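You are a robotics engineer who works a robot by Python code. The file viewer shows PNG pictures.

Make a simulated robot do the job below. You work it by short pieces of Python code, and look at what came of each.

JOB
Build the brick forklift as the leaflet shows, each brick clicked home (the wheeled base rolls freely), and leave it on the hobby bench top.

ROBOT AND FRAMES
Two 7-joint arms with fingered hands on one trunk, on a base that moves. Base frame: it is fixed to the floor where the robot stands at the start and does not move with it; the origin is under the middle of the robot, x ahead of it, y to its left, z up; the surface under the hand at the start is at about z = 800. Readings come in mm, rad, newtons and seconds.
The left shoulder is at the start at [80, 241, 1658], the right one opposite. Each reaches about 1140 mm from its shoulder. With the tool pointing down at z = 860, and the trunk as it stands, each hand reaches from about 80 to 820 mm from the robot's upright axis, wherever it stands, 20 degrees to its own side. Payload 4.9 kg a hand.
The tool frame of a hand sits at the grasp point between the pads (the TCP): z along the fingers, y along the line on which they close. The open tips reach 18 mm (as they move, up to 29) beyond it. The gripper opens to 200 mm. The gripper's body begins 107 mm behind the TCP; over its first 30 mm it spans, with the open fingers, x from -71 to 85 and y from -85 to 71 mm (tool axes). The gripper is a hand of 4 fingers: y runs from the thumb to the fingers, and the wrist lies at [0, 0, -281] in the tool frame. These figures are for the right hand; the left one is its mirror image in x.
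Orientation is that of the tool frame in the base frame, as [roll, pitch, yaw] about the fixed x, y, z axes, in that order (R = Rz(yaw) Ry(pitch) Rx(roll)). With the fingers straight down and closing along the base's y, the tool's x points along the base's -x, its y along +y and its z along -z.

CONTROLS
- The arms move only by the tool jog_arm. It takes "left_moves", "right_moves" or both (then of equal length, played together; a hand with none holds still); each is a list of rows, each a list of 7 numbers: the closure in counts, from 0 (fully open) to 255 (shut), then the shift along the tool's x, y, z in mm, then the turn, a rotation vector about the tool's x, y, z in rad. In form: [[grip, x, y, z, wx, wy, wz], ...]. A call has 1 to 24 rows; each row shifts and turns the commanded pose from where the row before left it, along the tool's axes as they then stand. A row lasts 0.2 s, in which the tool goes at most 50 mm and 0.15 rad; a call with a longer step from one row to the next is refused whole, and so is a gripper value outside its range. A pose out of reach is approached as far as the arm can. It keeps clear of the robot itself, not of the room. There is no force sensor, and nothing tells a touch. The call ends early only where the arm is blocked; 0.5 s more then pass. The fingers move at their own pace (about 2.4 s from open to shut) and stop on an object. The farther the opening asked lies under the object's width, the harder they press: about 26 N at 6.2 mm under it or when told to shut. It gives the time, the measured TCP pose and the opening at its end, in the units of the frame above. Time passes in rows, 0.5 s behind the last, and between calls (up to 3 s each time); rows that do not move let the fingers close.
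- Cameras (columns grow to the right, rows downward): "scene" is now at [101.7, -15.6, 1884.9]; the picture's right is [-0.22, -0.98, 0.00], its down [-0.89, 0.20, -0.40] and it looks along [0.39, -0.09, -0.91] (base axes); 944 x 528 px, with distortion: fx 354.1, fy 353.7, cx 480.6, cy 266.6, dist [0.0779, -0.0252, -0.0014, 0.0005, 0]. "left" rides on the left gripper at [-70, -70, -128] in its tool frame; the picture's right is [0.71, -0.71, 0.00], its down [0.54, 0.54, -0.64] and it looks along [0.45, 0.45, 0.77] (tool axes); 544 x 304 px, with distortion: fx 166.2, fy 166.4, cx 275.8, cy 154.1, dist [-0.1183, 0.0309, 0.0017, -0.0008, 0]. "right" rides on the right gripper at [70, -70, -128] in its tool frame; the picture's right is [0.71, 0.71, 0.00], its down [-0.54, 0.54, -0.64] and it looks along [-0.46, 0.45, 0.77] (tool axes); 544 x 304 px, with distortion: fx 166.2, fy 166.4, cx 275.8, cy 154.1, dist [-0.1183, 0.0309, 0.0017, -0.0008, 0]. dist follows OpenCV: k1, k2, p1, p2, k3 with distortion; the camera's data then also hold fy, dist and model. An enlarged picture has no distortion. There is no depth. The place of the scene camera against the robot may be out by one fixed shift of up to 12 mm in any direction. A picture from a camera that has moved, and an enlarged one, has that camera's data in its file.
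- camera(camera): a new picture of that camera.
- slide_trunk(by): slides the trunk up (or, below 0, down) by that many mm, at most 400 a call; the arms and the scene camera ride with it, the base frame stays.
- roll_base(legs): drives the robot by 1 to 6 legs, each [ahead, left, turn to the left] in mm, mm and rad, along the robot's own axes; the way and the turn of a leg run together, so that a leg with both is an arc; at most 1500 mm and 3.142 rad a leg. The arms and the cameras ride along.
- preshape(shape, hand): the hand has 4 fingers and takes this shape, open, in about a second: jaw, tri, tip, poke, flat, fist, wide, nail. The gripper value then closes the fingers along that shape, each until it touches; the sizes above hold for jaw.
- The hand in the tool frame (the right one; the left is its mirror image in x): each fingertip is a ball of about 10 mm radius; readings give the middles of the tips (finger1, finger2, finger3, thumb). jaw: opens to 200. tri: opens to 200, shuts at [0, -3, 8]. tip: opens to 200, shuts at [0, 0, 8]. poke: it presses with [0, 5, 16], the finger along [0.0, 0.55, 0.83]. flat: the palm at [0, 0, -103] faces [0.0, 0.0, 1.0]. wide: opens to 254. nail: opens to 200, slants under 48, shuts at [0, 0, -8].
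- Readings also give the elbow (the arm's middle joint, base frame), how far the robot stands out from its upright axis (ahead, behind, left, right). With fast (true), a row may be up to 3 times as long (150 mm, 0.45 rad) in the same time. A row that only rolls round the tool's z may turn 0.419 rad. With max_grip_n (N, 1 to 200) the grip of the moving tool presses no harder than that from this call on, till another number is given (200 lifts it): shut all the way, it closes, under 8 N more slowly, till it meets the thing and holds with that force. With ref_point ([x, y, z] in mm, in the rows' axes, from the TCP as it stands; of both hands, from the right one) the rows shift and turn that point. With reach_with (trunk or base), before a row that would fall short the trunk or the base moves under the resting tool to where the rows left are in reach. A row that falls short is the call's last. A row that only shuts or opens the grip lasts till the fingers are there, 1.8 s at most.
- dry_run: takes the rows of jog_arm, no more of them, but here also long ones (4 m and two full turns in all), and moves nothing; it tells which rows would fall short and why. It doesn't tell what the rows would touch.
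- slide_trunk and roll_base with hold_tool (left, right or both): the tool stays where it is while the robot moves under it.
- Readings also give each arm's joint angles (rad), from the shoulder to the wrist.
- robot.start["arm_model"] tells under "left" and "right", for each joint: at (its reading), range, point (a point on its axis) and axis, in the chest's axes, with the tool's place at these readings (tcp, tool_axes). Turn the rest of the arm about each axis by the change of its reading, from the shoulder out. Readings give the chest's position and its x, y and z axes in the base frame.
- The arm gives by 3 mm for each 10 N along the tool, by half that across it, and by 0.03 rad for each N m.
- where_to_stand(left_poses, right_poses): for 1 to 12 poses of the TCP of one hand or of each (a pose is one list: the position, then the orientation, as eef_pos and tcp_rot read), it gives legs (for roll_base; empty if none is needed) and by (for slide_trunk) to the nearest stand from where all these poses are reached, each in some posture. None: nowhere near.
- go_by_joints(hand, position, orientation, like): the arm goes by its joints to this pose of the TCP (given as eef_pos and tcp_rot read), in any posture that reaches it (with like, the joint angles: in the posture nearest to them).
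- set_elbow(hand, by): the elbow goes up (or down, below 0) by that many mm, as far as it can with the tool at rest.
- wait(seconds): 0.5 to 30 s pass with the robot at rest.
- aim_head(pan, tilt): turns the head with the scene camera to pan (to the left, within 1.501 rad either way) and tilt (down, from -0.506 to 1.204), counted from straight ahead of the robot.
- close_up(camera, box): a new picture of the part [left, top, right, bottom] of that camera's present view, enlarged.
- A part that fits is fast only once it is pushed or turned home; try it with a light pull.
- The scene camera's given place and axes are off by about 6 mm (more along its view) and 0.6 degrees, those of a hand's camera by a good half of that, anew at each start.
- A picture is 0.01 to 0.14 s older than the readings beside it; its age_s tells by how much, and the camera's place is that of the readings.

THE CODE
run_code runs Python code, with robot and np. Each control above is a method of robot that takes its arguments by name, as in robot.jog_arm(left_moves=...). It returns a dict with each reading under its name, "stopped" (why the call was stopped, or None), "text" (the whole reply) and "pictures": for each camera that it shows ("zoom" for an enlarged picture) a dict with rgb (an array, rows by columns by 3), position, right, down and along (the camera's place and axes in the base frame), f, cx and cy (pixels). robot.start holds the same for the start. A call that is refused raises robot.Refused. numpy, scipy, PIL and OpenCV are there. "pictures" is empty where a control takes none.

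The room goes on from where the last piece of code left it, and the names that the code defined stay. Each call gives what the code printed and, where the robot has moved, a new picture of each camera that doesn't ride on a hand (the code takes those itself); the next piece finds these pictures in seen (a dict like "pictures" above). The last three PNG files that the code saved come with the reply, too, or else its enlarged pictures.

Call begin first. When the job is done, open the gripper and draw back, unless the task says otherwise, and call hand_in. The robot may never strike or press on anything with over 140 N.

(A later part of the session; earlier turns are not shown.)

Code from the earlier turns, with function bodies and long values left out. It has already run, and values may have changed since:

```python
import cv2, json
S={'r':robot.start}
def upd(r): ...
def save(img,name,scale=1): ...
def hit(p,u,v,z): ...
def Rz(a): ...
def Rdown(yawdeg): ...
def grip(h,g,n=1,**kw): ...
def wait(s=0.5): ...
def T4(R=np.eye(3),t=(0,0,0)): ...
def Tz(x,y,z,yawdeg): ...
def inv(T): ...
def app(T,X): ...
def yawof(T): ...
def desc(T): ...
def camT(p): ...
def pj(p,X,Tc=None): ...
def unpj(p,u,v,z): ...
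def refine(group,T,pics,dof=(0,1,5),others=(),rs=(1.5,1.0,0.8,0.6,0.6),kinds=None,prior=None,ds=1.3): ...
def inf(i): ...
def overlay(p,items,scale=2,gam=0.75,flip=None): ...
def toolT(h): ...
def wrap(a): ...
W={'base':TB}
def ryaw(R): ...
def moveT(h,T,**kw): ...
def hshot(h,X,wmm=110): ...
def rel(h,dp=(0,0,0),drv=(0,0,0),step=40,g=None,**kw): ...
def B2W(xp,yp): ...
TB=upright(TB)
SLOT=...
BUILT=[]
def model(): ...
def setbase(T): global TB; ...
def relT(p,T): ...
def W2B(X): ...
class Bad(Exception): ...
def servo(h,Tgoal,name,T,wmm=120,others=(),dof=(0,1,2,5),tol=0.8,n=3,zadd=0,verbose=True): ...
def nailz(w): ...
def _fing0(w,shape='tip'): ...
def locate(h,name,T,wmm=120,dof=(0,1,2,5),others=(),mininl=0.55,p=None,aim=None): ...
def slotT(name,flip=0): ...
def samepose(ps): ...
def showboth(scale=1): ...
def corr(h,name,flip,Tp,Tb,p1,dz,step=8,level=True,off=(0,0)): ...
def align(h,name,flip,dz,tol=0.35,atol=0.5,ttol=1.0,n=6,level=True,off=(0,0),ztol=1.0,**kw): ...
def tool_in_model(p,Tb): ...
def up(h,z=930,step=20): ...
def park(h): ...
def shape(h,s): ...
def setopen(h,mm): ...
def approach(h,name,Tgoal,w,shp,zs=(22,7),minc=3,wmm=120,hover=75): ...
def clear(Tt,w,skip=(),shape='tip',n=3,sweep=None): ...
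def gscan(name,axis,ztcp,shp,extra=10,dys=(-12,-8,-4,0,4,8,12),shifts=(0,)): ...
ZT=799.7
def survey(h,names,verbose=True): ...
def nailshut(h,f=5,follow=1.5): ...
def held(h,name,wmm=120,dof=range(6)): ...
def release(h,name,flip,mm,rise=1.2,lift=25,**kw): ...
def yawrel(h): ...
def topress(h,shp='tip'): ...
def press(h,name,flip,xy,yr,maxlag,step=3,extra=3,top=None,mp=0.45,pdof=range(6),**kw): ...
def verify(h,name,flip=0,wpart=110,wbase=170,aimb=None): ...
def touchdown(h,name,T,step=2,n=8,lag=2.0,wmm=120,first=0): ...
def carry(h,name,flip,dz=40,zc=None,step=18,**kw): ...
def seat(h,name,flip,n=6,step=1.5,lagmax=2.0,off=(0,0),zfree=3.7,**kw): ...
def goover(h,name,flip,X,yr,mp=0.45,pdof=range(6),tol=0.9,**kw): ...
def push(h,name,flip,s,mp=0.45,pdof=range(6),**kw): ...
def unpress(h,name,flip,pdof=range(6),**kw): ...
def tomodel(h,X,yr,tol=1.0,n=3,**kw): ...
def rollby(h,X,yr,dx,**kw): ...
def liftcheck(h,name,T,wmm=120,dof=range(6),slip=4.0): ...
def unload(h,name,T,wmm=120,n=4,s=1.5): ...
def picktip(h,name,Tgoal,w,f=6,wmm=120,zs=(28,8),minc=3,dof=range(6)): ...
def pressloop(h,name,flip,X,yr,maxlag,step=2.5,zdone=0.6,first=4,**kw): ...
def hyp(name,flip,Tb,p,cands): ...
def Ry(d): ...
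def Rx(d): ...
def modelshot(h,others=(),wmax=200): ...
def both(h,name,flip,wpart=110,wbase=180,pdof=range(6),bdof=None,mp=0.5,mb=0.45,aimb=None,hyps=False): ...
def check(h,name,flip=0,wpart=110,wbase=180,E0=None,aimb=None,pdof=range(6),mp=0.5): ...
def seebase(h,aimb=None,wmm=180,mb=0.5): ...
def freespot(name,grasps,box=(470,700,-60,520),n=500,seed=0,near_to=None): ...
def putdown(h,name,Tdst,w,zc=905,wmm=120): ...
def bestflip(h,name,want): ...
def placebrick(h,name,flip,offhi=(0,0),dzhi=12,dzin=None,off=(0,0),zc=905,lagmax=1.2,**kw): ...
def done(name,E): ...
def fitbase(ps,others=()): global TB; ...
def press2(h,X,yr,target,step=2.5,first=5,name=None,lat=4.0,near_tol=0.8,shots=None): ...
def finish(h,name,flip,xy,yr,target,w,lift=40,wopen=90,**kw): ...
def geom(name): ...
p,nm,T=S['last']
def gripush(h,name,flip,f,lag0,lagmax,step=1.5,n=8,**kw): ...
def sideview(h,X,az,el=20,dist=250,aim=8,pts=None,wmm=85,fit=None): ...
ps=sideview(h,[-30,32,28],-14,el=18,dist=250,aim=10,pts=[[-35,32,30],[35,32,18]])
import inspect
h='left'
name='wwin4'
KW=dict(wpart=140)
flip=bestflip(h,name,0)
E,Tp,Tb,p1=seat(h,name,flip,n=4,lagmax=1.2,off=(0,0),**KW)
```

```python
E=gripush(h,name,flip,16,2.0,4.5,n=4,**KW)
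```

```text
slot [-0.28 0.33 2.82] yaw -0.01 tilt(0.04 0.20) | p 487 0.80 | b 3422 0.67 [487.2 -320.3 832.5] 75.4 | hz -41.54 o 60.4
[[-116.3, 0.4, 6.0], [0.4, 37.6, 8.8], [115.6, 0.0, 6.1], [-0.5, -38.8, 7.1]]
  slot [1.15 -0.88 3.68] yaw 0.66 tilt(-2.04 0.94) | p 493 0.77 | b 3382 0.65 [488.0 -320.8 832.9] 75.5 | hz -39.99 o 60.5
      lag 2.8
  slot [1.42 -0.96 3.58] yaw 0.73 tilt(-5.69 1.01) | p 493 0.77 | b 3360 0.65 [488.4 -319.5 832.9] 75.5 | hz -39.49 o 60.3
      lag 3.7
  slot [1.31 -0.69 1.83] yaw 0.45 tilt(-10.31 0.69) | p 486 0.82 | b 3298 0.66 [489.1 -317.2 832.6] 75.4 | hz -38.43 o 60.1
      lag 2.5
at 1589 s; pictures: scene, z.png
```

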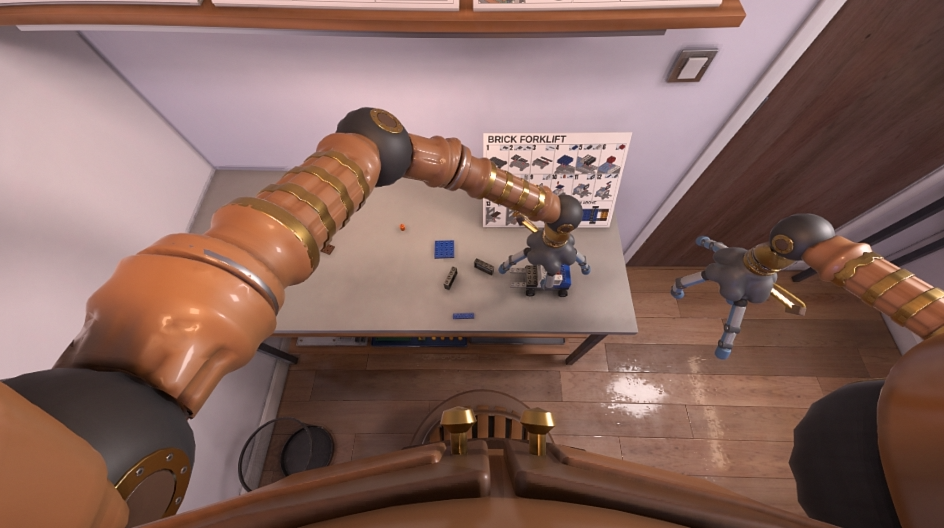

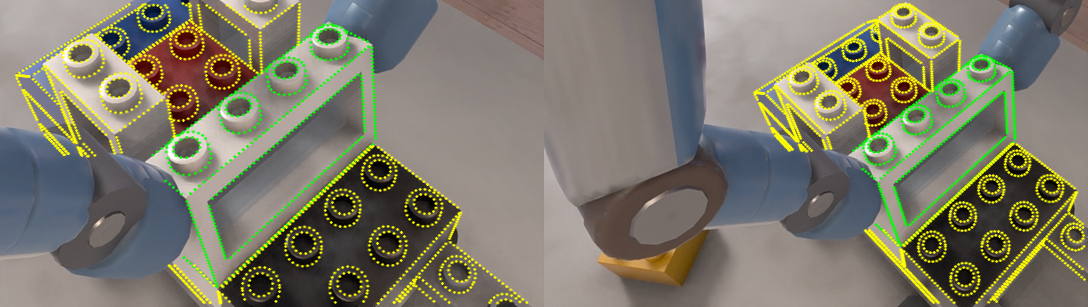

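```python
rel(h,[0,0,2.5]); E,Tp,Tb,p1=both(h,name,flip,hyps=True,**KW); print(tool_in_model(p1,Tb)[:3,3])
rel(h,[0,0,1.5]); E,Tp,Tb,p1=both(h,name,flip,hyps=True,**KW); print(tool_in_model(p1,Tb)[:3,3]); S['E']=(E,Tp,Tb,p1)
save(overlay(p1,[(name,Tp,(0,255,0))],scale=2),'z.png')
```

```text
slot [1.28 -0.66 1.80] yaw 0.56 tilt(-10.09 0.82) | p 487 0.82 | b 3276 0.65 [488.8 -315.8 832.3] 75.4 | hz -39.08 o 60.2
[17.95  1.82 66.54]
  slot [1.66 -0.95 2.56] yaw 0.07 tilt(-11.43 0.88) | p 484 0.82 | b 3289 0.52 [489.9 -315.3 833.7] 76.0 | hz -39.10 o 60.3
[17.58  1.49 67.35]
at 1591 s; pictures: scene, z.png
```

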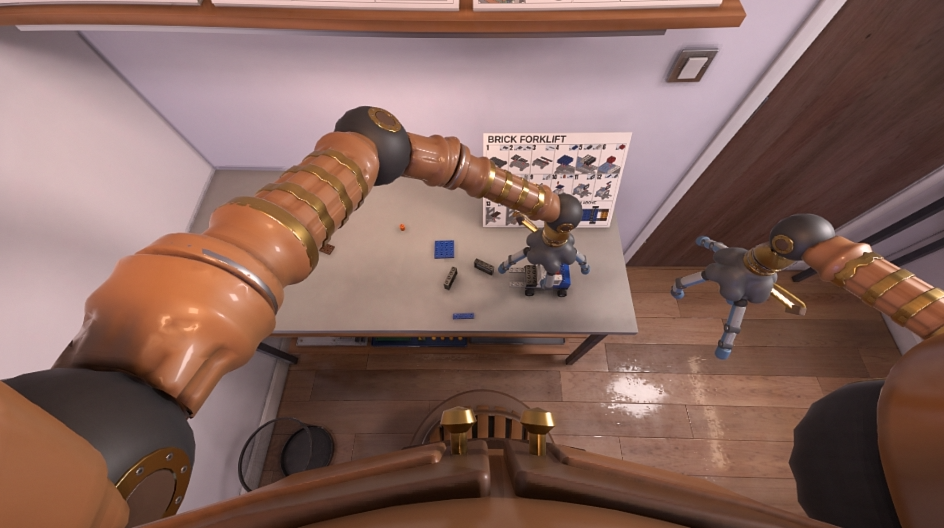

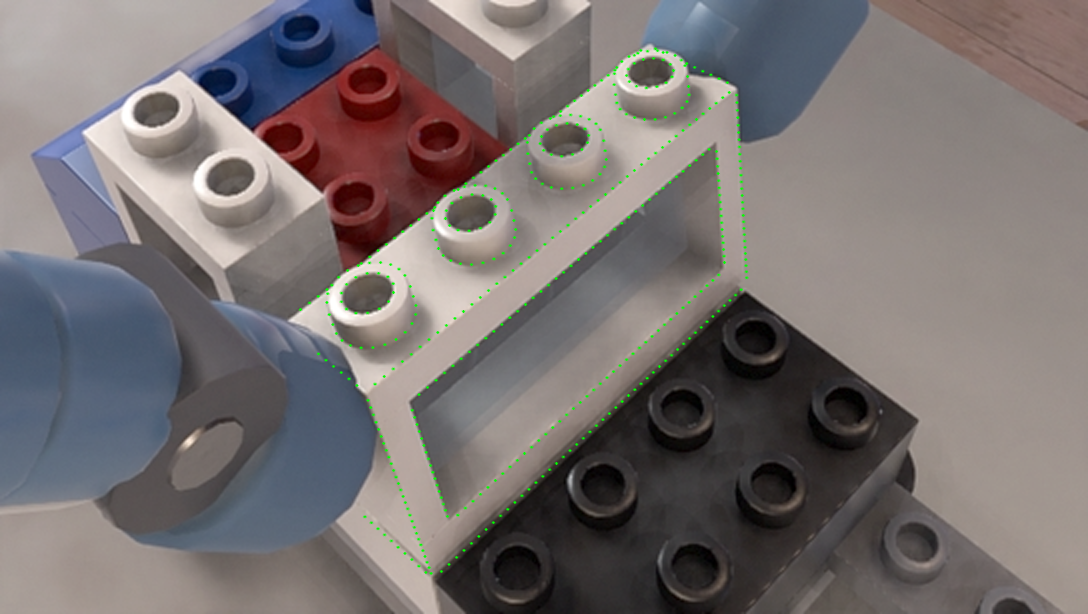

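```python
grip(h,255,1,max_grip_n=8)
rel(h,[0,0,3],step=1.5); E,Tp,Tb,p1=both(h,name,flip,hyps=True,**KW)
rel(h,[0,0,8],step=2); E,Tp,Tb,p1=both(h,name,flip,**KW)
if E[2,3]<9: showboth(); raise Bad('stuck')
corr(h,name,flip,Tp,Tb,p1,14,step=5)
S['E']=align(h,name,flip,12,tol=1.0,atol=0.6,ttol=1.0,n=3,ztol=2,**KW); showboth()
```

```text
Traceback (most recent call last):
  File "code132", line 2, in <module>
    rel(h,[0,0,3],step=1.5); E,Tp,Tb,p1=both(h,name,flip,hyps=True,**KW)
                                        ~~~~^^^^^^^^^^^^^^^^^^^^^^^^^^^^
  File "code86", line 37, in both
    showboth(); raise Bad('bad fit part %s base %s'%(inf(ip),inf(ib)))
                ^^^^^^^^^^^^^^^^^^^^^^^^^^^^^^^^^^^^^^^^^^^^^^^^^^^^^^
Bad: bad fit part n480 inl 0.82 rms 0.12 base n3264 inl 0.36 rms 0.22
at 1593 s; pictures: scene, z.png
```

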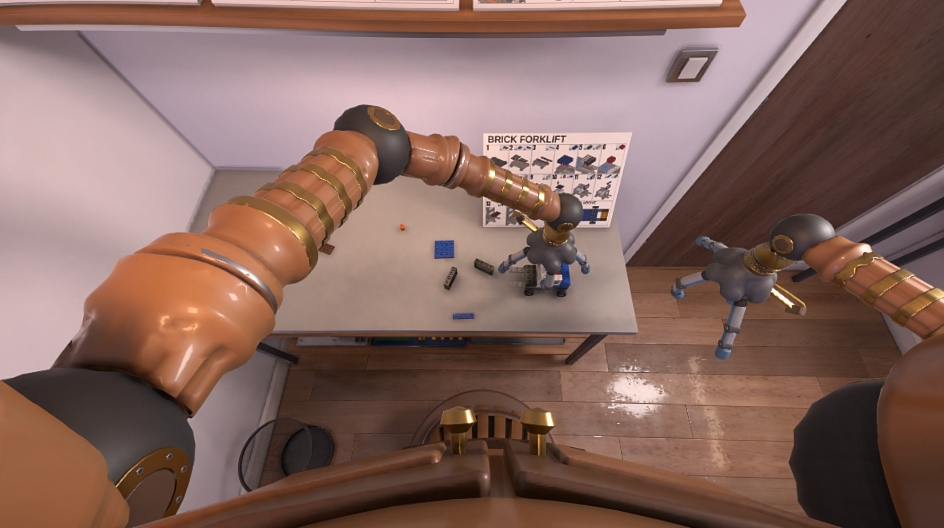

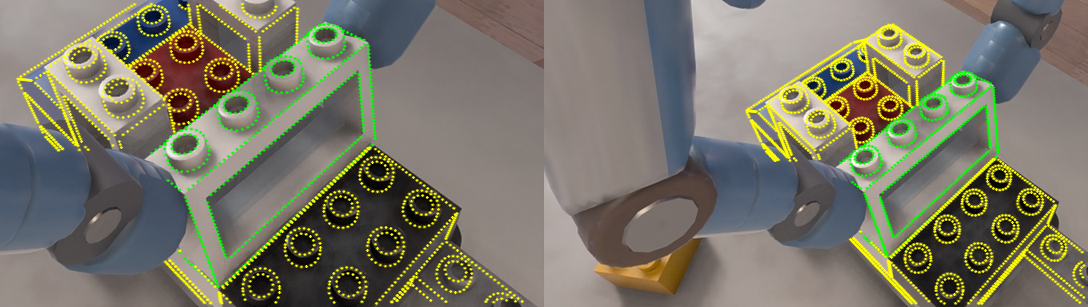

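```python
p1,p2,Tp,Tb,_=S['both']
T6,i6=refine(model(),Tb,[p1,p2],dof=range(6),others=[(name,Tp)],rs=(3,2.5,2,1.5,1,.8,.6,.5)); print(desc(T6),inf(i6)); print(desc(inv(T6@T4(t=SLOT[name]))@Tp@T4(Rz(np.radians(-flip)))))
rel(h,[0,0,-4.5],step=1.5); E,Tp,Tb,p1=both(h,name,flip,hyps=True,**KW); S['E']=(E,Tp,Tb,p1); showboth(); print(tool_in_model(p1,Tb)[:3,3])
```

```text
[489.34 -312.63 834.40] yaw 75.48 tilt(-0.80 -2.44) n3200 inl 0.68 rms 0.15
[1.59 -0.85 2.03] yaw 0.82 tilt(-10.23 1.09)
  slot [1.27 -0.64 1.76] yaw 0.59 tilt(-9.75 0.84) | p 486 0.82 | b 3275 0.65 [489.1 -315.2 833.6] 75.5 | hz -39.54 o 59.0
[18.11  1.52 66.97]
at 1594 s; pictures: scene, z.png
```

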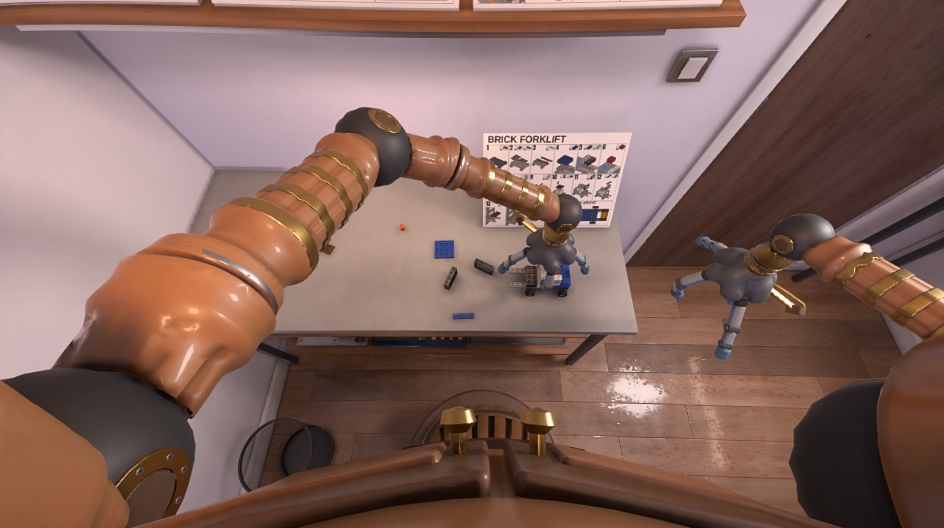

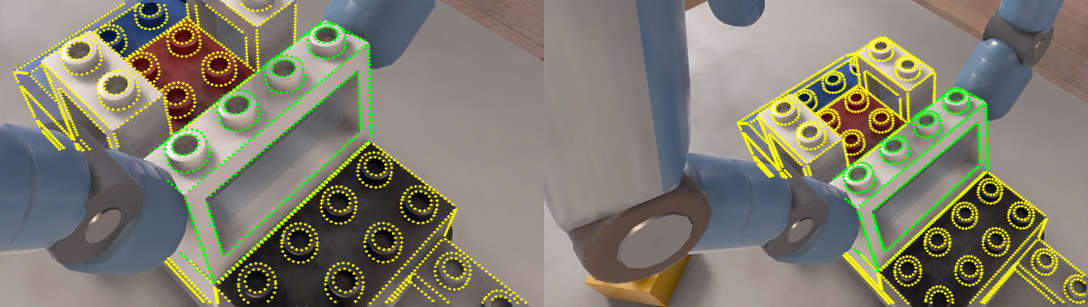

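```python
E=release(h,name,flip,76,rise=0.0,lift=40,**KW)[0]
topress(h)
rim=app(T4(t=SLOT[name])@E,[4.8,0,42.4]); print('rim',rim)
press2(h,[rim[0]+0.7,0,rim[2]+19+5],0,9.5,step=1.5,first=5,name=name,lat=11)
setopen(h,90); S['E']=check(h,name,flip,E0=np.eye(4),**KW); showboth()
```

```text
slot [0.75 -0.23 1.24] yaw 0.16 tilt(-9.26 0.34) | p 529 0.82 | b 3200 0.68 [489.5 -314.6 831.6] 75.5 | hz -79.82 o 76.0
rim [22.64  0.04 69.46]
  press from [23.51  0.15 92.88] (23.2 -0.5 z88.73 lag0.9 0.72) (23.1 -0.5 z88.44 lag2.1 0.70) (23.3 -1.3 z88.25 lag3.4 0.75) (24.8 -1.4 z87.87 lag4.5 0.73) (29.3 -1.5 z87.22 lag5.3 0.71) (29.3 -1.6 z86.87 lag6.5 0.73) (29.2 -1.7 z86.70 lag7.8 0.73) (29.3 -1.9 z86.70 lag9.3 0.71)
  slot [0.49 -0.15 -0.19] yaw 0.05 tilt(-1.08 0.31) | p 529 0.86 | b 3519 0.70 [486.6 -322.0 832.5] 75.5 | hz -79.81 o 91.1
at 1632 s; pictures: scene, z.png
```

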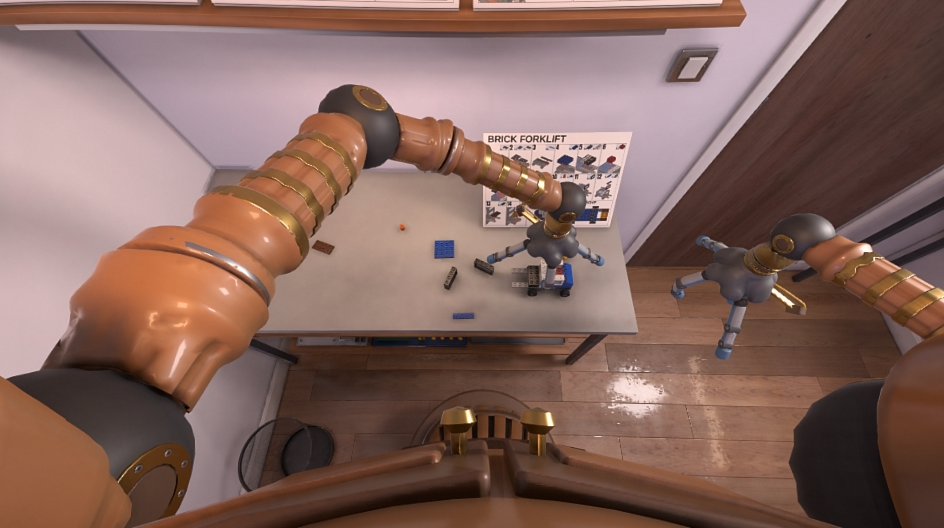

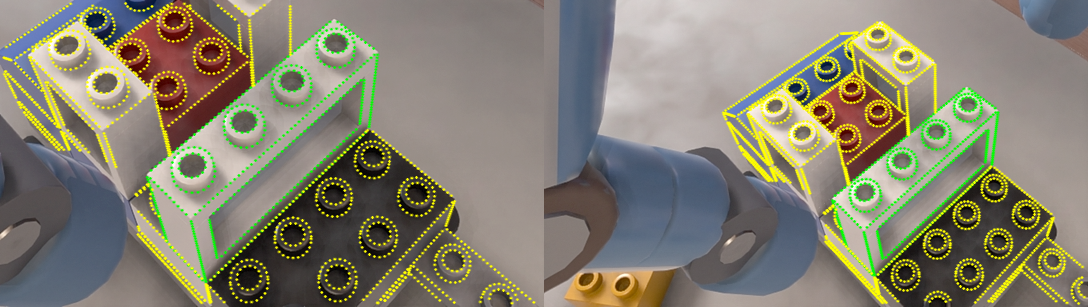

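```python
topress(h)
press2(h,[25.5,0,68+19+4],0,12,step=2,first=6,name=name,lat=6)
setopen(h,90); E=verify(h,name,flip,**KW)
up(h,960); moveT(h,TB@T4(Rdown(90),[24,0,118])); E=verify(h,name,flip,**KW)
```

```text
press from [25.5  -0.47 91.65] (25.2 -0.6 z87.32 lag1.7 0.71) (25.3 -0.6 z87.20 lag3.5 0.71) (25.4 -0.5 z87.08 lag5.4 0.71) (25.5 -0.6 z87.01 lag7.4 0.72) (25.4 -0.2 z86.94 lag9.3 0.72) (25.5 -2.3 z84.93 lag9.3 0.74) (25.6 -2.8 z83.64 lag10.0 0.72) (25.6 -2.9 z83.51 lag11.9 0.75)
  slot [0.51 -0.27 -0.05] yaw 0.07 tilt(-1.00 0.36) | p 529 0.86 | b 3374 0.71 [487.5 -321.7 832.1] 75.7 | hz -76.42 o 90.1
VERIFY wwin4 [0.51 -0.23 -0.15] yaw 0.18 tilt(-1.13 0.73) corner heights [ 0.1  -0.71  0.4  -0.4 ] n1058 inl 0.86 rms 0.09 n3380 inl 0.74 rms 0.13
  slot [0.44 0.24 -0.30] yaw -0.22 tilt(-0.94 -0.45) | p 529 0.86 | b 4029 0.72 [486.6 -321.1 832.5] 75.5 | hz -91.68 o 90.2
VERIFY wwin4 [0.48 0.29 -0.22] yaw -0.17 tilt(-1.29 -0.47) corner heights [-0.65 -0.13 -0.31  0.21] n1058 inl 0.84 rms 0.10 n4017 inl 0.73 rms 0.13
at 1661 s; pictures: scene, z.png
```

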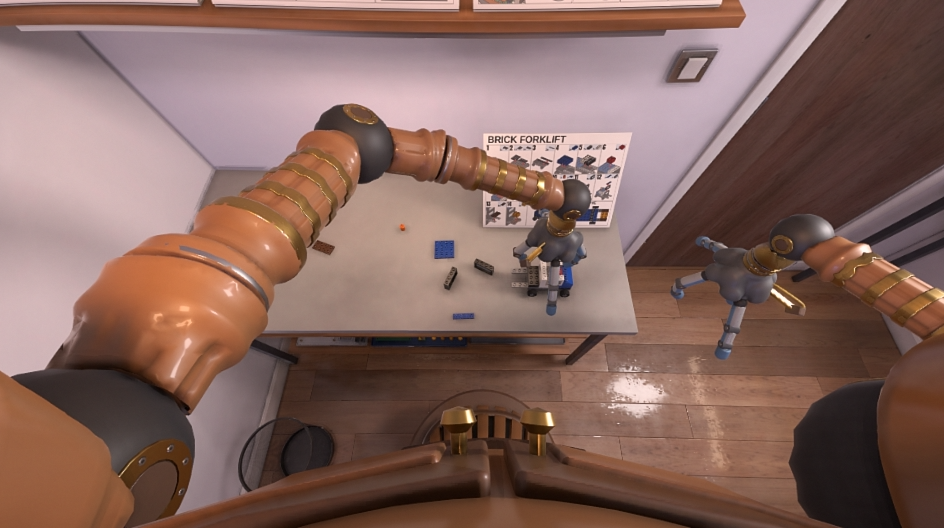

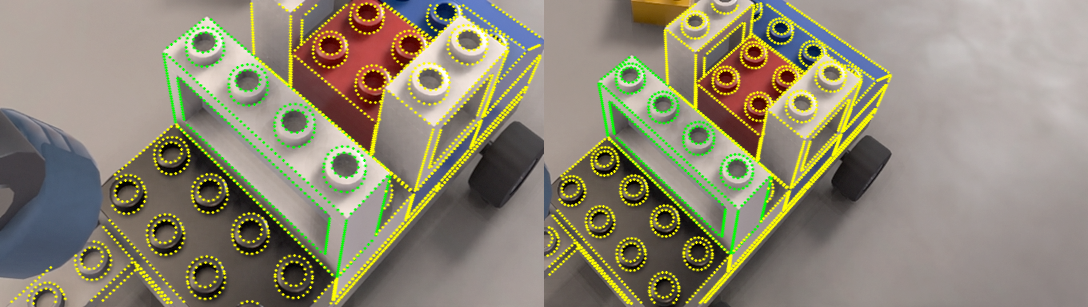

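```python
W[name]=TB@slotT(name,0)
ps=sideview(h,[10,32,35],yawof(TB)-90,el=15,dist=250,aim=12,pts=[[5,32,42]],wmm=110)
p=ps[0]
Tb,ib=refine(model(),TB,p,dof=(0,1,2,5),others=[(name,W[name])],rs=(2.5,2,1.5,1,.8,.6,.5)); print(desc(Tb),inf(ib))
Tp,ip=refine(name,Tb@slotT(name,0),p,dof=(0,2,4),others=[(k,Tb@Tl) for k,Tl in model()],rs=(1,.8,.6,.5)); print(desc(inv(Tb@slotT(name,0))@Tp),inf(ip))
save(overlay(p,[],scale=3,gam=0.8),'z.png')
```

```text
[(11.2, 'slope'), (17.8, 'blue2')] 815.3244699325307
Traceback (most recent call last):
  File "code136", line 2, in <module>
    ps=sideview(h,[10,32,35],yawof(TB)-90,el=15,dist=250,aim=12,pts=[[5,32,42]],wmm=110)
  File "code115", line 6, in sideview
    if c[0][0]<10 or zmin<818: raise Bad('no room to look')
                               ^^^^^^^^^^^^^^^^^^^^^^^^^^^^
Bad: no room to look
at 1665 s; pictures: scene
```

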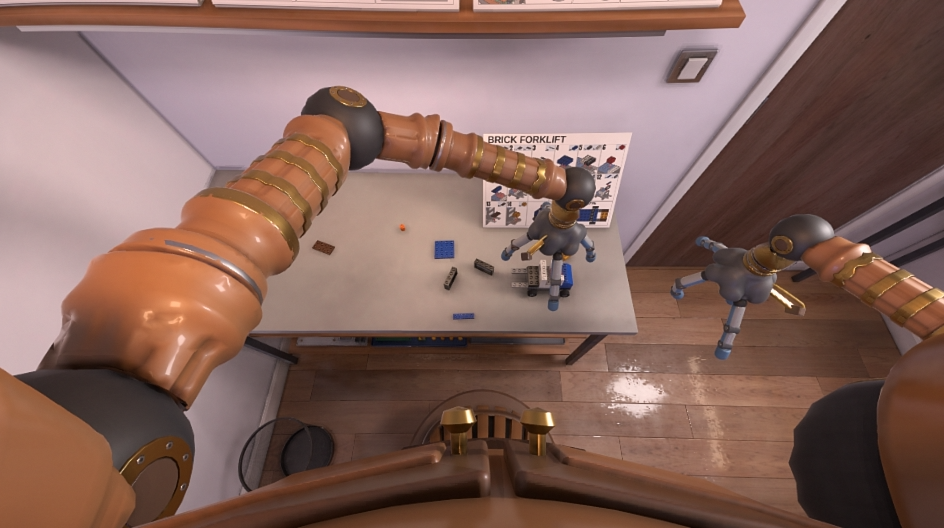

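```python
ps=sideview(h,[10,32,35],yawof(TB)-90,el=18,dist=260,aim=10,pts=[[5,32,42]],wmm=110)
p=ps[0]
Tb,ib=refine(model(),TB,p,dof=(0,1,2,5),others=[(name,W[name])],rs=(2.5,2,1.5,1,.8,.6,.5)); print(desc(Tb),inf(ib))
Tp,ip=refine(name,Tb@slotT(name,0),p,dof=(0,2,4),others=[(k,Tb@Tl) for k,Tl in model()],rs=(1,.8,.6,.5)); print(desc(inv(Tb@slotT(name,0))@Tp),inf(ip))
save(overlay(p,[],scale=3,gam=0.8),'z.png')
```

```text
[(20.0, 'slope'), (30.8, 'blue2')] 829.7130318620958
[487.10 -323.10 832.60] yaw 75.43 tilt(0.00 0.00) n1880 inl 0.73 rms 0.15
[-0.17 0.64 0.32] yaw 0.00 tilt(-0.15 0.59) n479 inl 0.75 rms 0.14
at 1671 s; pictures: scene, z.png
```

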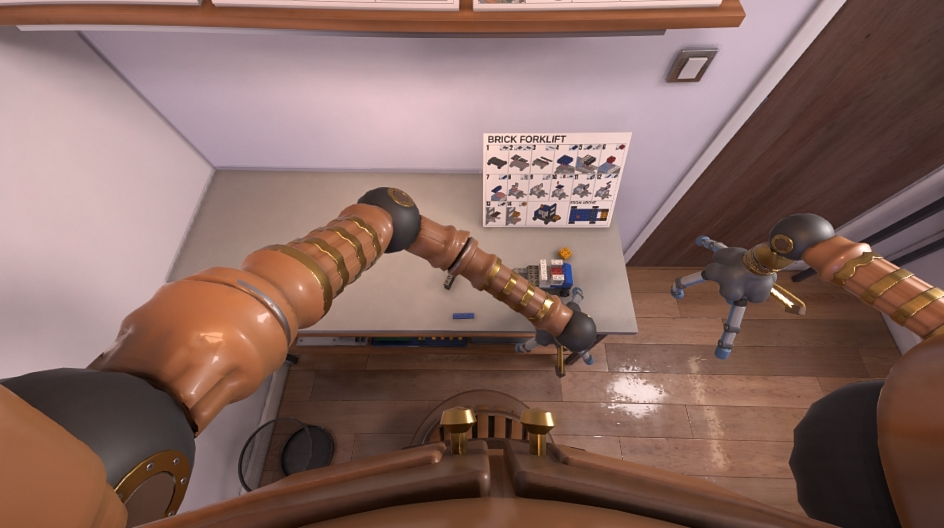

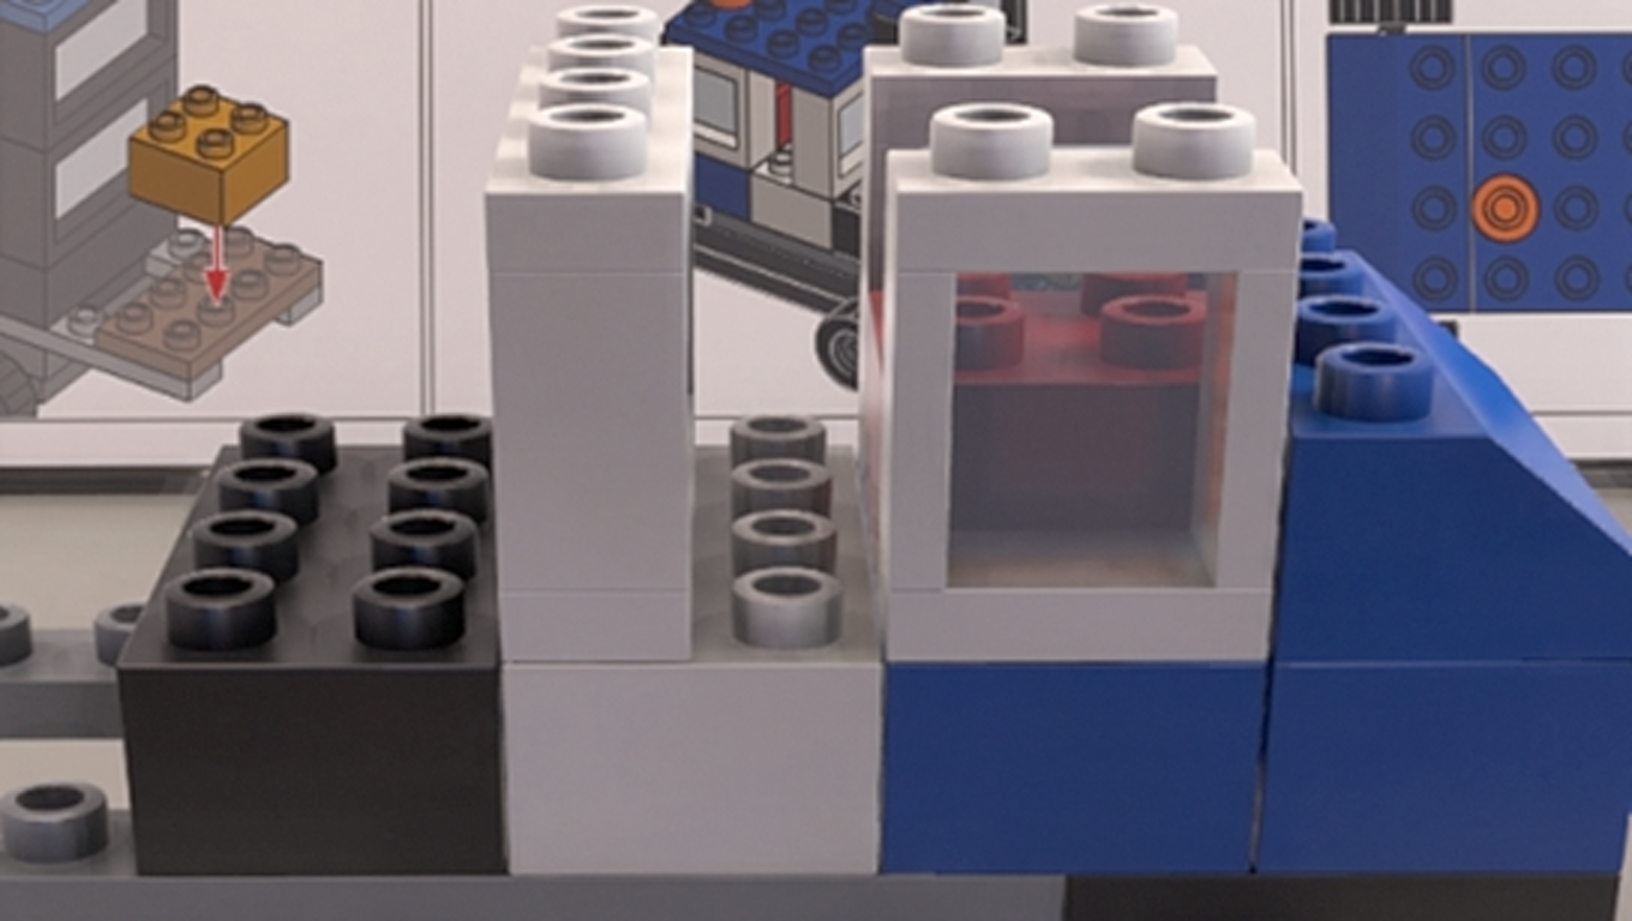

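```python
BUILT.append('wwin4'); setbase(TB); up(h,985)
name='roof'; print(desc(W[name]))
# make the roof's frame such that its +x points to the bench's back
W[name]=W[name]@T4(Rz(np.radians(-90))); print(desc(W[name]),W2B(W[name][:3,3]))
BY=np.degrees(-.245)
def TBn(x,y,yaw=0,z=ZT): X=B2W(x,y); return Tz(X[0],X[1],z,BY+yaw)
for dy in (0,180):
    Tg=T4(Rdown(dy),[16,0,26]); print(dy,ryaw((W[name]@Tg)[:3,:3]))
for x,y in [(664,131),(664,180),(650,225),(600,230),(550,230),(500,230),(450,230),(404,230)]:
    print(x,y,clear(TBn(x,y)@T4(Rdown(180),[16,0,26]),12,[name]),clear(TBn(x,y)@T4(Rdown(180),[-16,0,11]),76,[name])[0])
print([ (w,nailz(w)) for w in (30,48,56,64,74,90)])
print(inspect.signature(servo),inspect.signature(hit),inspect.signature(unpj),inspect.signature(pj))
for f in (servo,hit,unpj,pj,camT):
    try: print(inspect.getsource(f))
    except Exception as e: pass
```

```text
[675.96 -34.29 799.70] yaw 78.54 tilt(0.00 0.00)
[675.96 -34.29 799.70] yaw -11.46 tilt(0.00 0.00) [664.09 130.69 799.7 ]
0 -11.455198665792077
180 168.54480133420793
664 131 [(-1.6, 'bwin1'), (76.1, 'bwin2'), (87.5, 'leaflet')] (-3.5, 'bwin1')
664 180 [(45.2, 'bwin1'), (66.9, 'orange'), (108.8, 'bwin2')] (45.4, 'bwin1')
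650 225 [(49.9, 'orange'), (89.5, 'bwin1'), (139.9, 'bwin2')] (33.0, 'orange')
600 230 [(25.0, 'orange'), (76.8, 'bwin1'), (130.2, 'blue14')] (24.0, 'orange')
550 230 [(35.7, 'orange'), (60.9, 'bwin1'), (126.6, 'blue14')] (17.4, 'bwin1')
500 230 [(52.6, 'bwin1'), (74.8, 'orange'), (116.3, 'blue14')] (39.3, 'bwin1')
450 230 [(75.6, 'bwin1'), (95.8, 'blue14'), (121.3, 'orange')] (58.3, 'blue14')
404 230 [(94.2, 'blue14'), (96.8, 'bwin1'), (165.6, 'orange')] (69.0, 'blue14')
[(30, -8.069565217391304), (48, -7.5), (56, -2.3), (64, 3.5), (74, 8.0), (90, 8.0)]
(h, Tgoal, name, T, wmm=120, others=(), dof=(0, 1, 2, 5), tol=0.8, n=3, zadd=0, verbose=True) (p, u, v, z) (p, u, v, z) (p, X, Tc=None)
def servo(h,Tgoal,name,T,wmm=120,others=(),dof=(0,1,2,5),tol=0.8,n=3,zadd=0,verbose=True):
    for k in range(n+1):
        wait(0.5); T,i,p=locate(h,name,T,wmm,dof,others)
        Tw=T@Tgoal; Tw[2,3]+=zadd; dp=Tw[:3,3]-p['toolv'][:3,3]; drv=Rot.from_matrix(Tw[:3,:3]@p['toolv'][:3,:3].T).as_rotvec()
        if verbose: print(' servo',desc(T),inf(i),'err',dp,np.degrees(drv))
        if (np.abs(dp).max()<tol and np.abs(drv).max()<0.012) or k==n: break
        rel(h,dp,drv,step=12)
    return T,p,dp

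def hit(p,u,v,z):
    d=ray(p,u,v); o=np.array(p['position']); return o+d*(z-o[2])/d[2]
at 1672 s; pictures: scene
```

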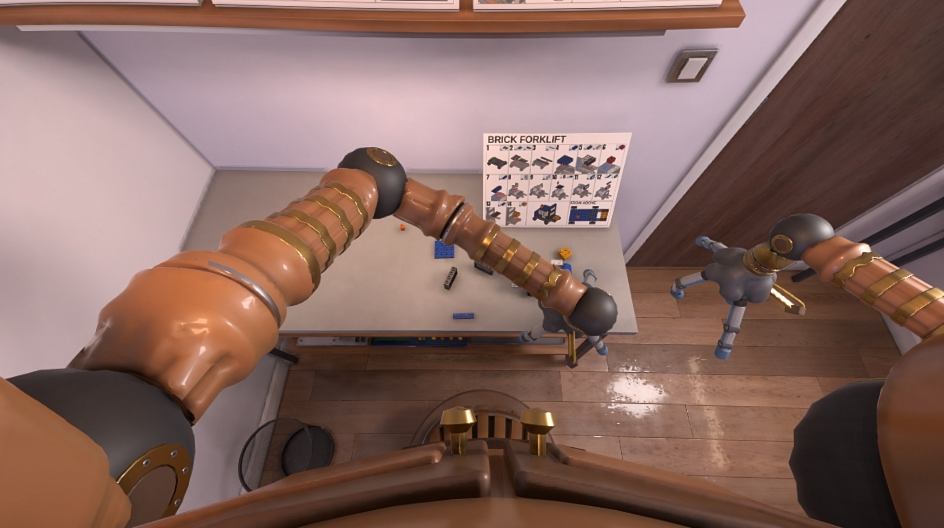

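```python
def drag(h,name,Tdst,seg=50,wmm=140,pre=1.6,tol=1.5,n=12):
    """slide a plate, the tips resting between its studs"""
    wait(0.5); T,i,p=locate(h,name,W[name],wmm); Rl=inv(p['toolv'])@T; z0=relT(p,T)[2,3]; print('  start',desc(relT(p,T)))
    for k in range(n):
        d=Tdst[:3,3]-T[:3,3]; d[2]=0; L=np.linalg.norm(d); a=np.radians(wrap(yawof(Tdst)-yawof(T)))
        if L<tol and abs(a)<0.03: break
        f=min(1,seg/max(L,1e-6)); rel(h,d*f,[0,0,a*f],step=8); wait(0.5)
        T,i,p=locate(h,name,toolT(h)@Rl,wmm,dof=(0,1,2,5)); W[name]=Tz(*T[:2,3],ZT,yawof(T)); Rl=inv(p['toolv'])@T
        print('  drag',W2B(T[:3,3]),'%.1f'%(yawof(T)-BY),desc(relT(p,T)),inf(i))
        if relT(p,T)[2,3]<z0-0.5: rel(h,[0,0,relT(p,T)[2,3]-z0-0.8])
    save(overlay(p,[(name,T,(0,255,0))],scale=1),'z.png'); return T,p
upd(robot.set_elbow(hand='left',by=100))
Tg=T4(Rdown(-90),[0,0,26]); print(ryaw((W[name]@Tg)[:3,:3]))
T,p,dp=approach(h,name,Tg,12,'tip',zs=(25,6),wmm=140)
T,p=touchdown(h,name,T,step=1.5,n=8,lag=1.4,wmm=140,first=4)
print(S['r'][h+'_fingertips']); W[name]=T
save(overlay(p,[(name,T,(0,255,0))],scale=1),'z.png')
```

```text
-101.45519866579207
clear [(37.7, 'bwin1'), (44.0, 'bwin2'), (66.2, 'orange')]
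q [0.487, 1.326, -2.168, 1.454, 1.356, -0.962, 1.154]
seen [677.29 -34.34 799.70] yaw -11.40 tilt(0.00 0.00) n906 inl 0.86 rms 0.11
 servo [675.85 -33.33 799.62] yaw -11.42 tilt(0.00 0.00) n581 inl 0.89 rms 0.09 err [-1.53 -0.86  2.32] [-0.07 -0.07 -0.21]
 servo [677.91 -33.43 800.19] yaw -11.48 tilt(0.00 0.00) n584 inl 0.88 rms 0.09 err [ 0.24 -0.2   0.53] [0.16 0.06 0.16]
 servo [678.75 -34.00 799.64] yaw -11.50 tilt(0.00 0.00) n542 inl 0.85 rms 0.10 err [-0.7   0.18  0.33] [0.25 0.22 0.17]
  down 23.2 [0.19 -0.81 -25.26] yaw 90.17 tilt(0.22 0.11) n552 inl 0.85 rms 0.10 12.6 825.2
[[-146.6, 0.6, -12.9], [-0.5, 14.4, 7.4], [146.1, 0.2, -13.7], [0.2, -15.1, 8.1]]
at 1688 s; pictures: scene, z.png
```

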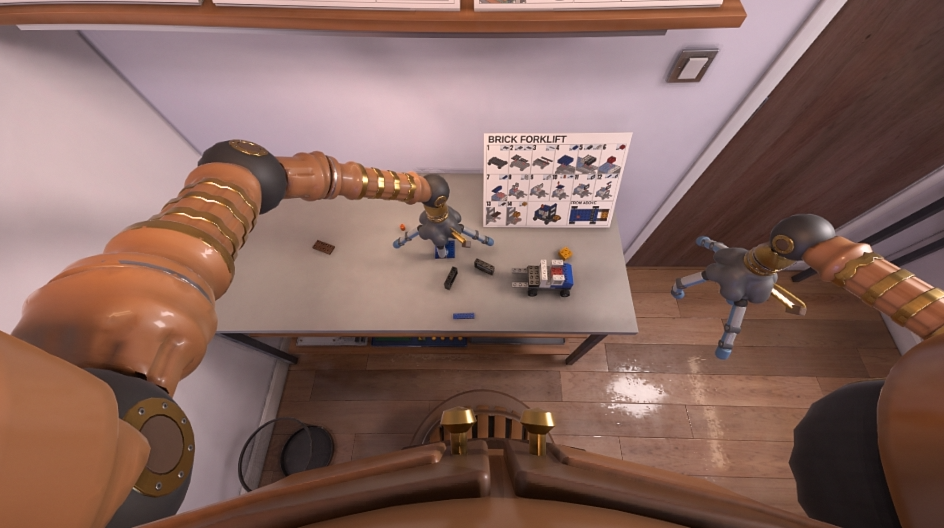

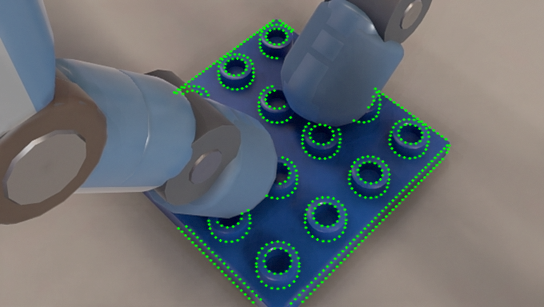

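```python
Td=TBn(655,228)
print([clear(TBn(664-9*f,131+97*f)@Tg,12,[name])[0] for f in (0,.3,.6,1)])
T,p=drag(h,name,Td,tol=3)
rel(h,[0,0,5],step=2); rel(h,[0,0,30],step=10); wait(0.5); T,i,p=locate(h,name,T,140); W[name]=Tz(*T[:2,3],ZT,yawof(T)); print(desc(T),W2B(T[:3,3]))
```

```text
[(38.7, 'bwin2'), (32.6, 'bwin2'), (33.1, 'bwin2'), (51.4, 'orange')]
  start [0.16 -1.07 -25.46] yaw 90.17 tilt(0.23 0.18)
  drag [660.64 178.56 800.16] 1.8 [0.47 -0.82 -26.00] yaw 90.33 tilt(0.29 0.05) n538 inl 0.84 rms 0.11
  drag [656.09 228.57 799.73] -0.3 [0.73 -0.35 -25.80] yaw 90.32 tilt(0.36 -0.05) n544 inl 0.86 rms 0.10
[689.65 64.79 800.60] yaw -14.23 tilt(-0.27 0.00) [653.34 230.14 800.6 ]
at 1697 s; pictures: scene, z.png
```

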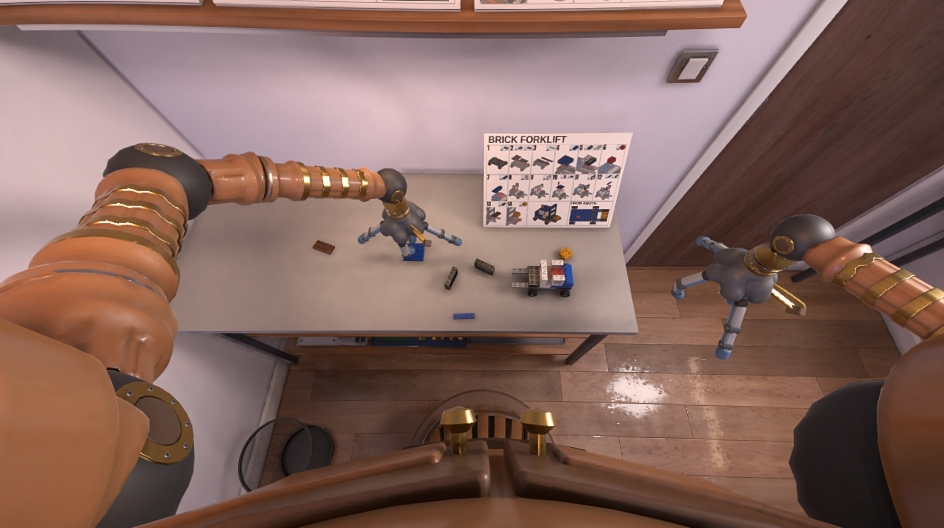

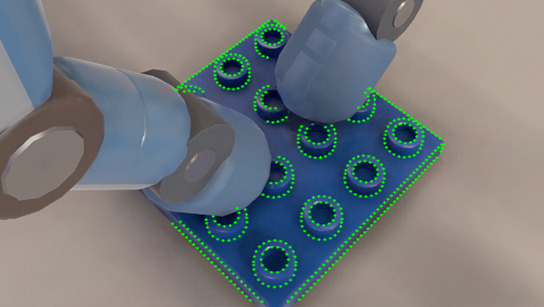

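```python
Tg=T4(Rdown(180),[16,0,26])
T,p,dp=approach(h,name,Tg,12,'tip',zs=(25,6),wmm=140)
T,p=touchdown(h,name,T,step=1.5,n=8,lag=1.2,wmm=140,first=4); W[name]=T
T,p=drag(h,name,TBn(448,230),tol=3)
print(S['r']['left_joint angles'],S['r']['left_elbow'])
p=hshot(h,app(T,[-40,0,0]),170); T,i,p=locate(h,name,T,p=p); save(overlay(p,[(name,T,(0,255,0))],scale=2),'z.png')
```

```text
clear [(49.0, 'orange'), (95.0, 'bwin1'), (145.6, 'bwin2')]
q [0.635, 1.36, -2.211, 1.459, 1.389, -0.922, -0.623]
seen [689.55 64.77 799.70] yaw -14.17 tilt(0.00 0.00) n896 inl 0.87 rms 0.13
 servo [689.73 65.96 800.12] yaw -14.17 tilt(0.00 0.00) n744 inl 0.90 rms 0.10 err [-0.1   2.17  2.39] [-0.07 -0.08  0.06]
 servo [690.25 66.55 800.64] yaw -14.18 tilt(0.00 0.00) n755 inl 0.89 rms 0.10 err [-0.72  0.21  0.09] [-0.   -0.07  0.04]
 servo [688.81 64.83 799.83] yaw -14.17 tilt(0.00 0.00) n647 inl 0.89 rms 0.10 err [ 1.24 -1.39 -1.09] [-0.   -0.11  0.06]
 servo [690.24 65.64 800.65] yaw -14.06 tilt(0.00 0.00) n663 inl 0.91 rms 0.10 err [-0.24  0.33  0.12] [-0.05 -0.13  0.06]
  down 23.5 [16.69 -0.46 -24.92] yaw -179.69 tilt(0.09 -0.04) n632 inl 0.90 rms 0.10 12.2 826.5
  start [16.69 -0.06 -25.32] yaw -179.70 tilt(0.08 -0.14)
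  drag [603.48 230.49 801.51] 0.3 [16.15 -1.52 -24.15] yaw -179.57 tilt(0.12 -0.06) n631 inl 0.88 rms 0.10
  drag [554.24 231.33 799.98] 0.3 [16.19 -1.08 -24.14] yaw -179.71 tilt(0.07 -0.07) n636 inl 0.88 rms 0.10
  drag [504.72 230.21 800.05] 0.1 [16.23 -1.29 -23.98] yaw -179.72 tilt(0.09 -0.13) n634 inl 0.84 rms 0.11
  drag [455.32 230.1  799.94] 0.1 [16.32 -1.69 -24.42] yaw -179.80 tilt(0.07 -0.18) n633 inl 0.80 rms 0.12
  drag [448.5  230.19 800.95] 0.1 [16.23 -1.27 -24.21] yaw -179.72 tilt(-0.01 -0.19) n630 inl 0.81 rms 0.12
[0.934, 1.091, -2.375, 1.751, 0.819, -0.991, -0.319] [449.7, 437.8, 1358.0]
at 1725 s; pictures: scene, z.png
```

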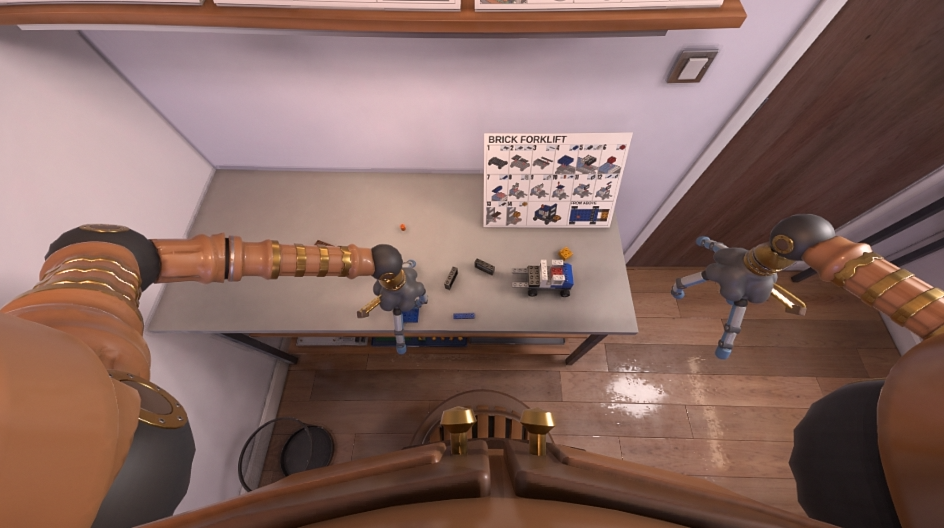

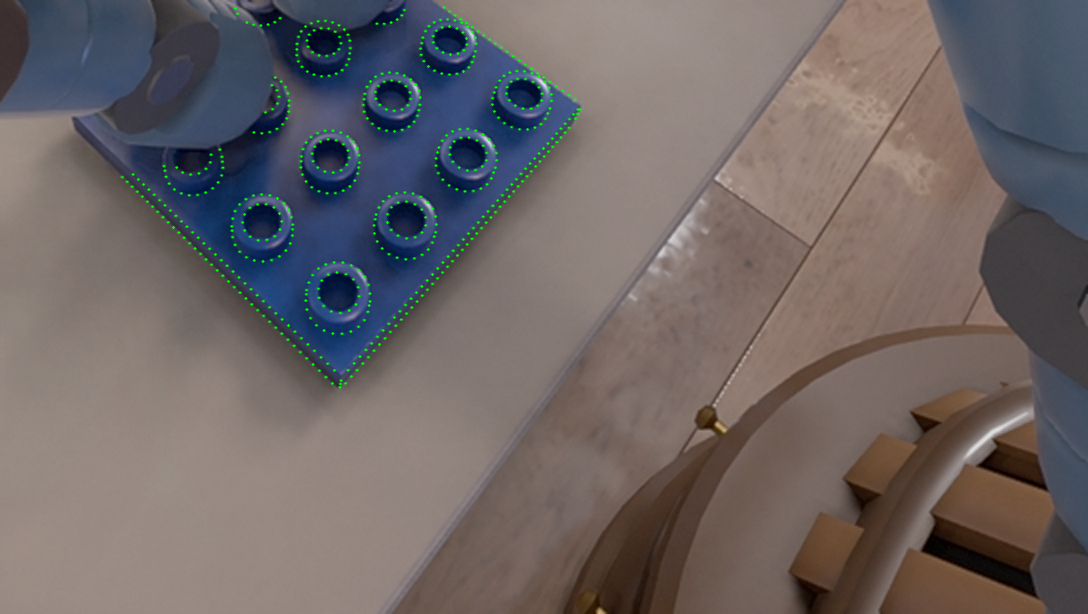

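```python
im=p['rgb'].astype(float).mean(2); print(im.shape)
for v in (20,90,150,220,290):
    u0=int((838+(388-838)*v*2/612)/2); print(v,u0-8,np.round(im[v,u0-8:u0+9]).astype(int))
for u,v in [(833,0),(383,612),(845,0),(395,612)]:
    X=unpj(p,u/2,v/2,T[2,3]); print(app(inv(T),X),W2B(X))
```

```text
(307, 544)
20 396 [115 114 114 114 114 114 113 114 113 115 115 116 114 115 115 115 114]
90 344 [111 112 108 111 111 111 110 110 110 110 108 108 108 107 108 108 109]
150 300 [92 94 94 94 93 92 93 93 93 93 92 92 92 92 92 91 91]
220 249 [108 108 108 109 108 105 105 104 102 101 101 101  97  97  94  91  89]
290 197 [121 121 122 122 121 122 123 123 122 124 123 124 123 123 123 124 124]
[-42.12  60.31   0.13] [406.01 290.5  801.21]
[-35.13 -73.39   0.04] [413.48 156.82 801.21]
[-40.99  61.41   0.13] [407.14 291.6  801.21]
[-33.41 -71.73   0.03] [415.19 158.49 801.21]
at 1725 s; pictures: none, as the robot has not moved
```

```python
im=p['rgb'].astype(float).mean(2)[::-1,::-1]
for v in (20,90,150,220,290):
    u0=int((838+(388-838)*v*2/612)/2); print(v,u0-8,np.round(im[v,u0-8:u0+9]).astype(int))
for u,v in [(833,0),(383,612),(845,0),(395,612)]:
    X=unpj(p,543-u/2,306-v/2,T[2,3]); print(app(inv(T),X),W2B(X))
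```

```text
20 396 [110 109 108 107 108 106 103 100  97  99  87  80  92 100 101  99  98]
90 344 [111 110 110 111 111 108 101  97 101  98  85  85  81  77 124 149 139]
150 300 [107 105 106 107 105  98  96  97  98  84  81  93 102 103 101 104 111]
220 249 [98 98 97 95 93 91 95 92 78 81 81 70 68 71 71 70 71]
290 197 [109 110 108 104 101 103 107  99  83  86  80  65  62  62  62  64  64]
[-53.69 -91.37   0.07] [394.98 138.78 801.21]
[-54.41  48.43   0.15] [393.77 278.58 801.21]
[-55.4  -93.03   0.07] [393.27 137.12 801.21]
[-55.54  47.33   0.15] [392.64 277.48 801.21]
at 1725 s; pictures: none, as the robot has not moved
```

```python
def edgeof(p,T,zs=0):
    """x (part frame) of the brightness steps across the bench edge, sampled beside the part"""
    im=p['rgb'].astype(float).mean(2); xs=np.arange(-30,20,0.25); out=[]
    for ys in (np.arange(-60,-38,1.),np.arange(38,60,1.)):
        P=np.array([[ (x,y,zs) for y in ys] for x in xs]).reshape(-1,3); uv=pj(p,app(T,P)).reshape(len(xs),len(ys),2)
        ok=(uv[...,0]>1)&(uv[...,0]<im.shape[1]-2)&(uv[...,1]>1)&(uv[...,1]<im.shape[0]-2)
        v=cv2.remap(im.astype(np.float32),uv[...,0].astype(np.float32),uv[...,1].astype(np.float32),cv2.INTER_LINEAR); v[~ok]=np.nan
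        out.append(np.nanmedian(v,1))
    return xs,out
import cv2
W[name]=Tz(*T[:2,3],ZT,yawof(T)); T,i,p=locate(h,name,W[name],140); Rl=inv(p['toolv'])@T
d=T[:3,:3]@np.array([-47.5,0,0]); d[2]=0; rel(h,d,step=5); wait(0.5)
p=hshot(h,app(toolT(h)@Rl,[-10,0,0]),170); T,i,p=locate(h,name,toolT(h)@Rl,p=p); print(desc(relT(p,T)),inf(i),W2B(T[:3,3]))
W[name]=T
im=overlay(p,[(name,T,(0,255,0))],scale=2,flip=False).copy()
for x in (-6,-7.5):
    for y in (-60,-50,-40,40,50,60):
        u,v=pj(p,app(T,[[x,y,0]]))[0]; cv2.circle(im,(int(round(2*u+.5)),int(round(2*v+.5))),2,(255,0,0),-1)
save(im,'z.png')
```

```text
[16.20 -1.31 -23.99] yaw -179.56 tilt(-0.09 -0.16) n657 inl 0.74 rms 0.12 [401.6  230.53 801.66]
at 1728 s; pictures: scene, z.png
```

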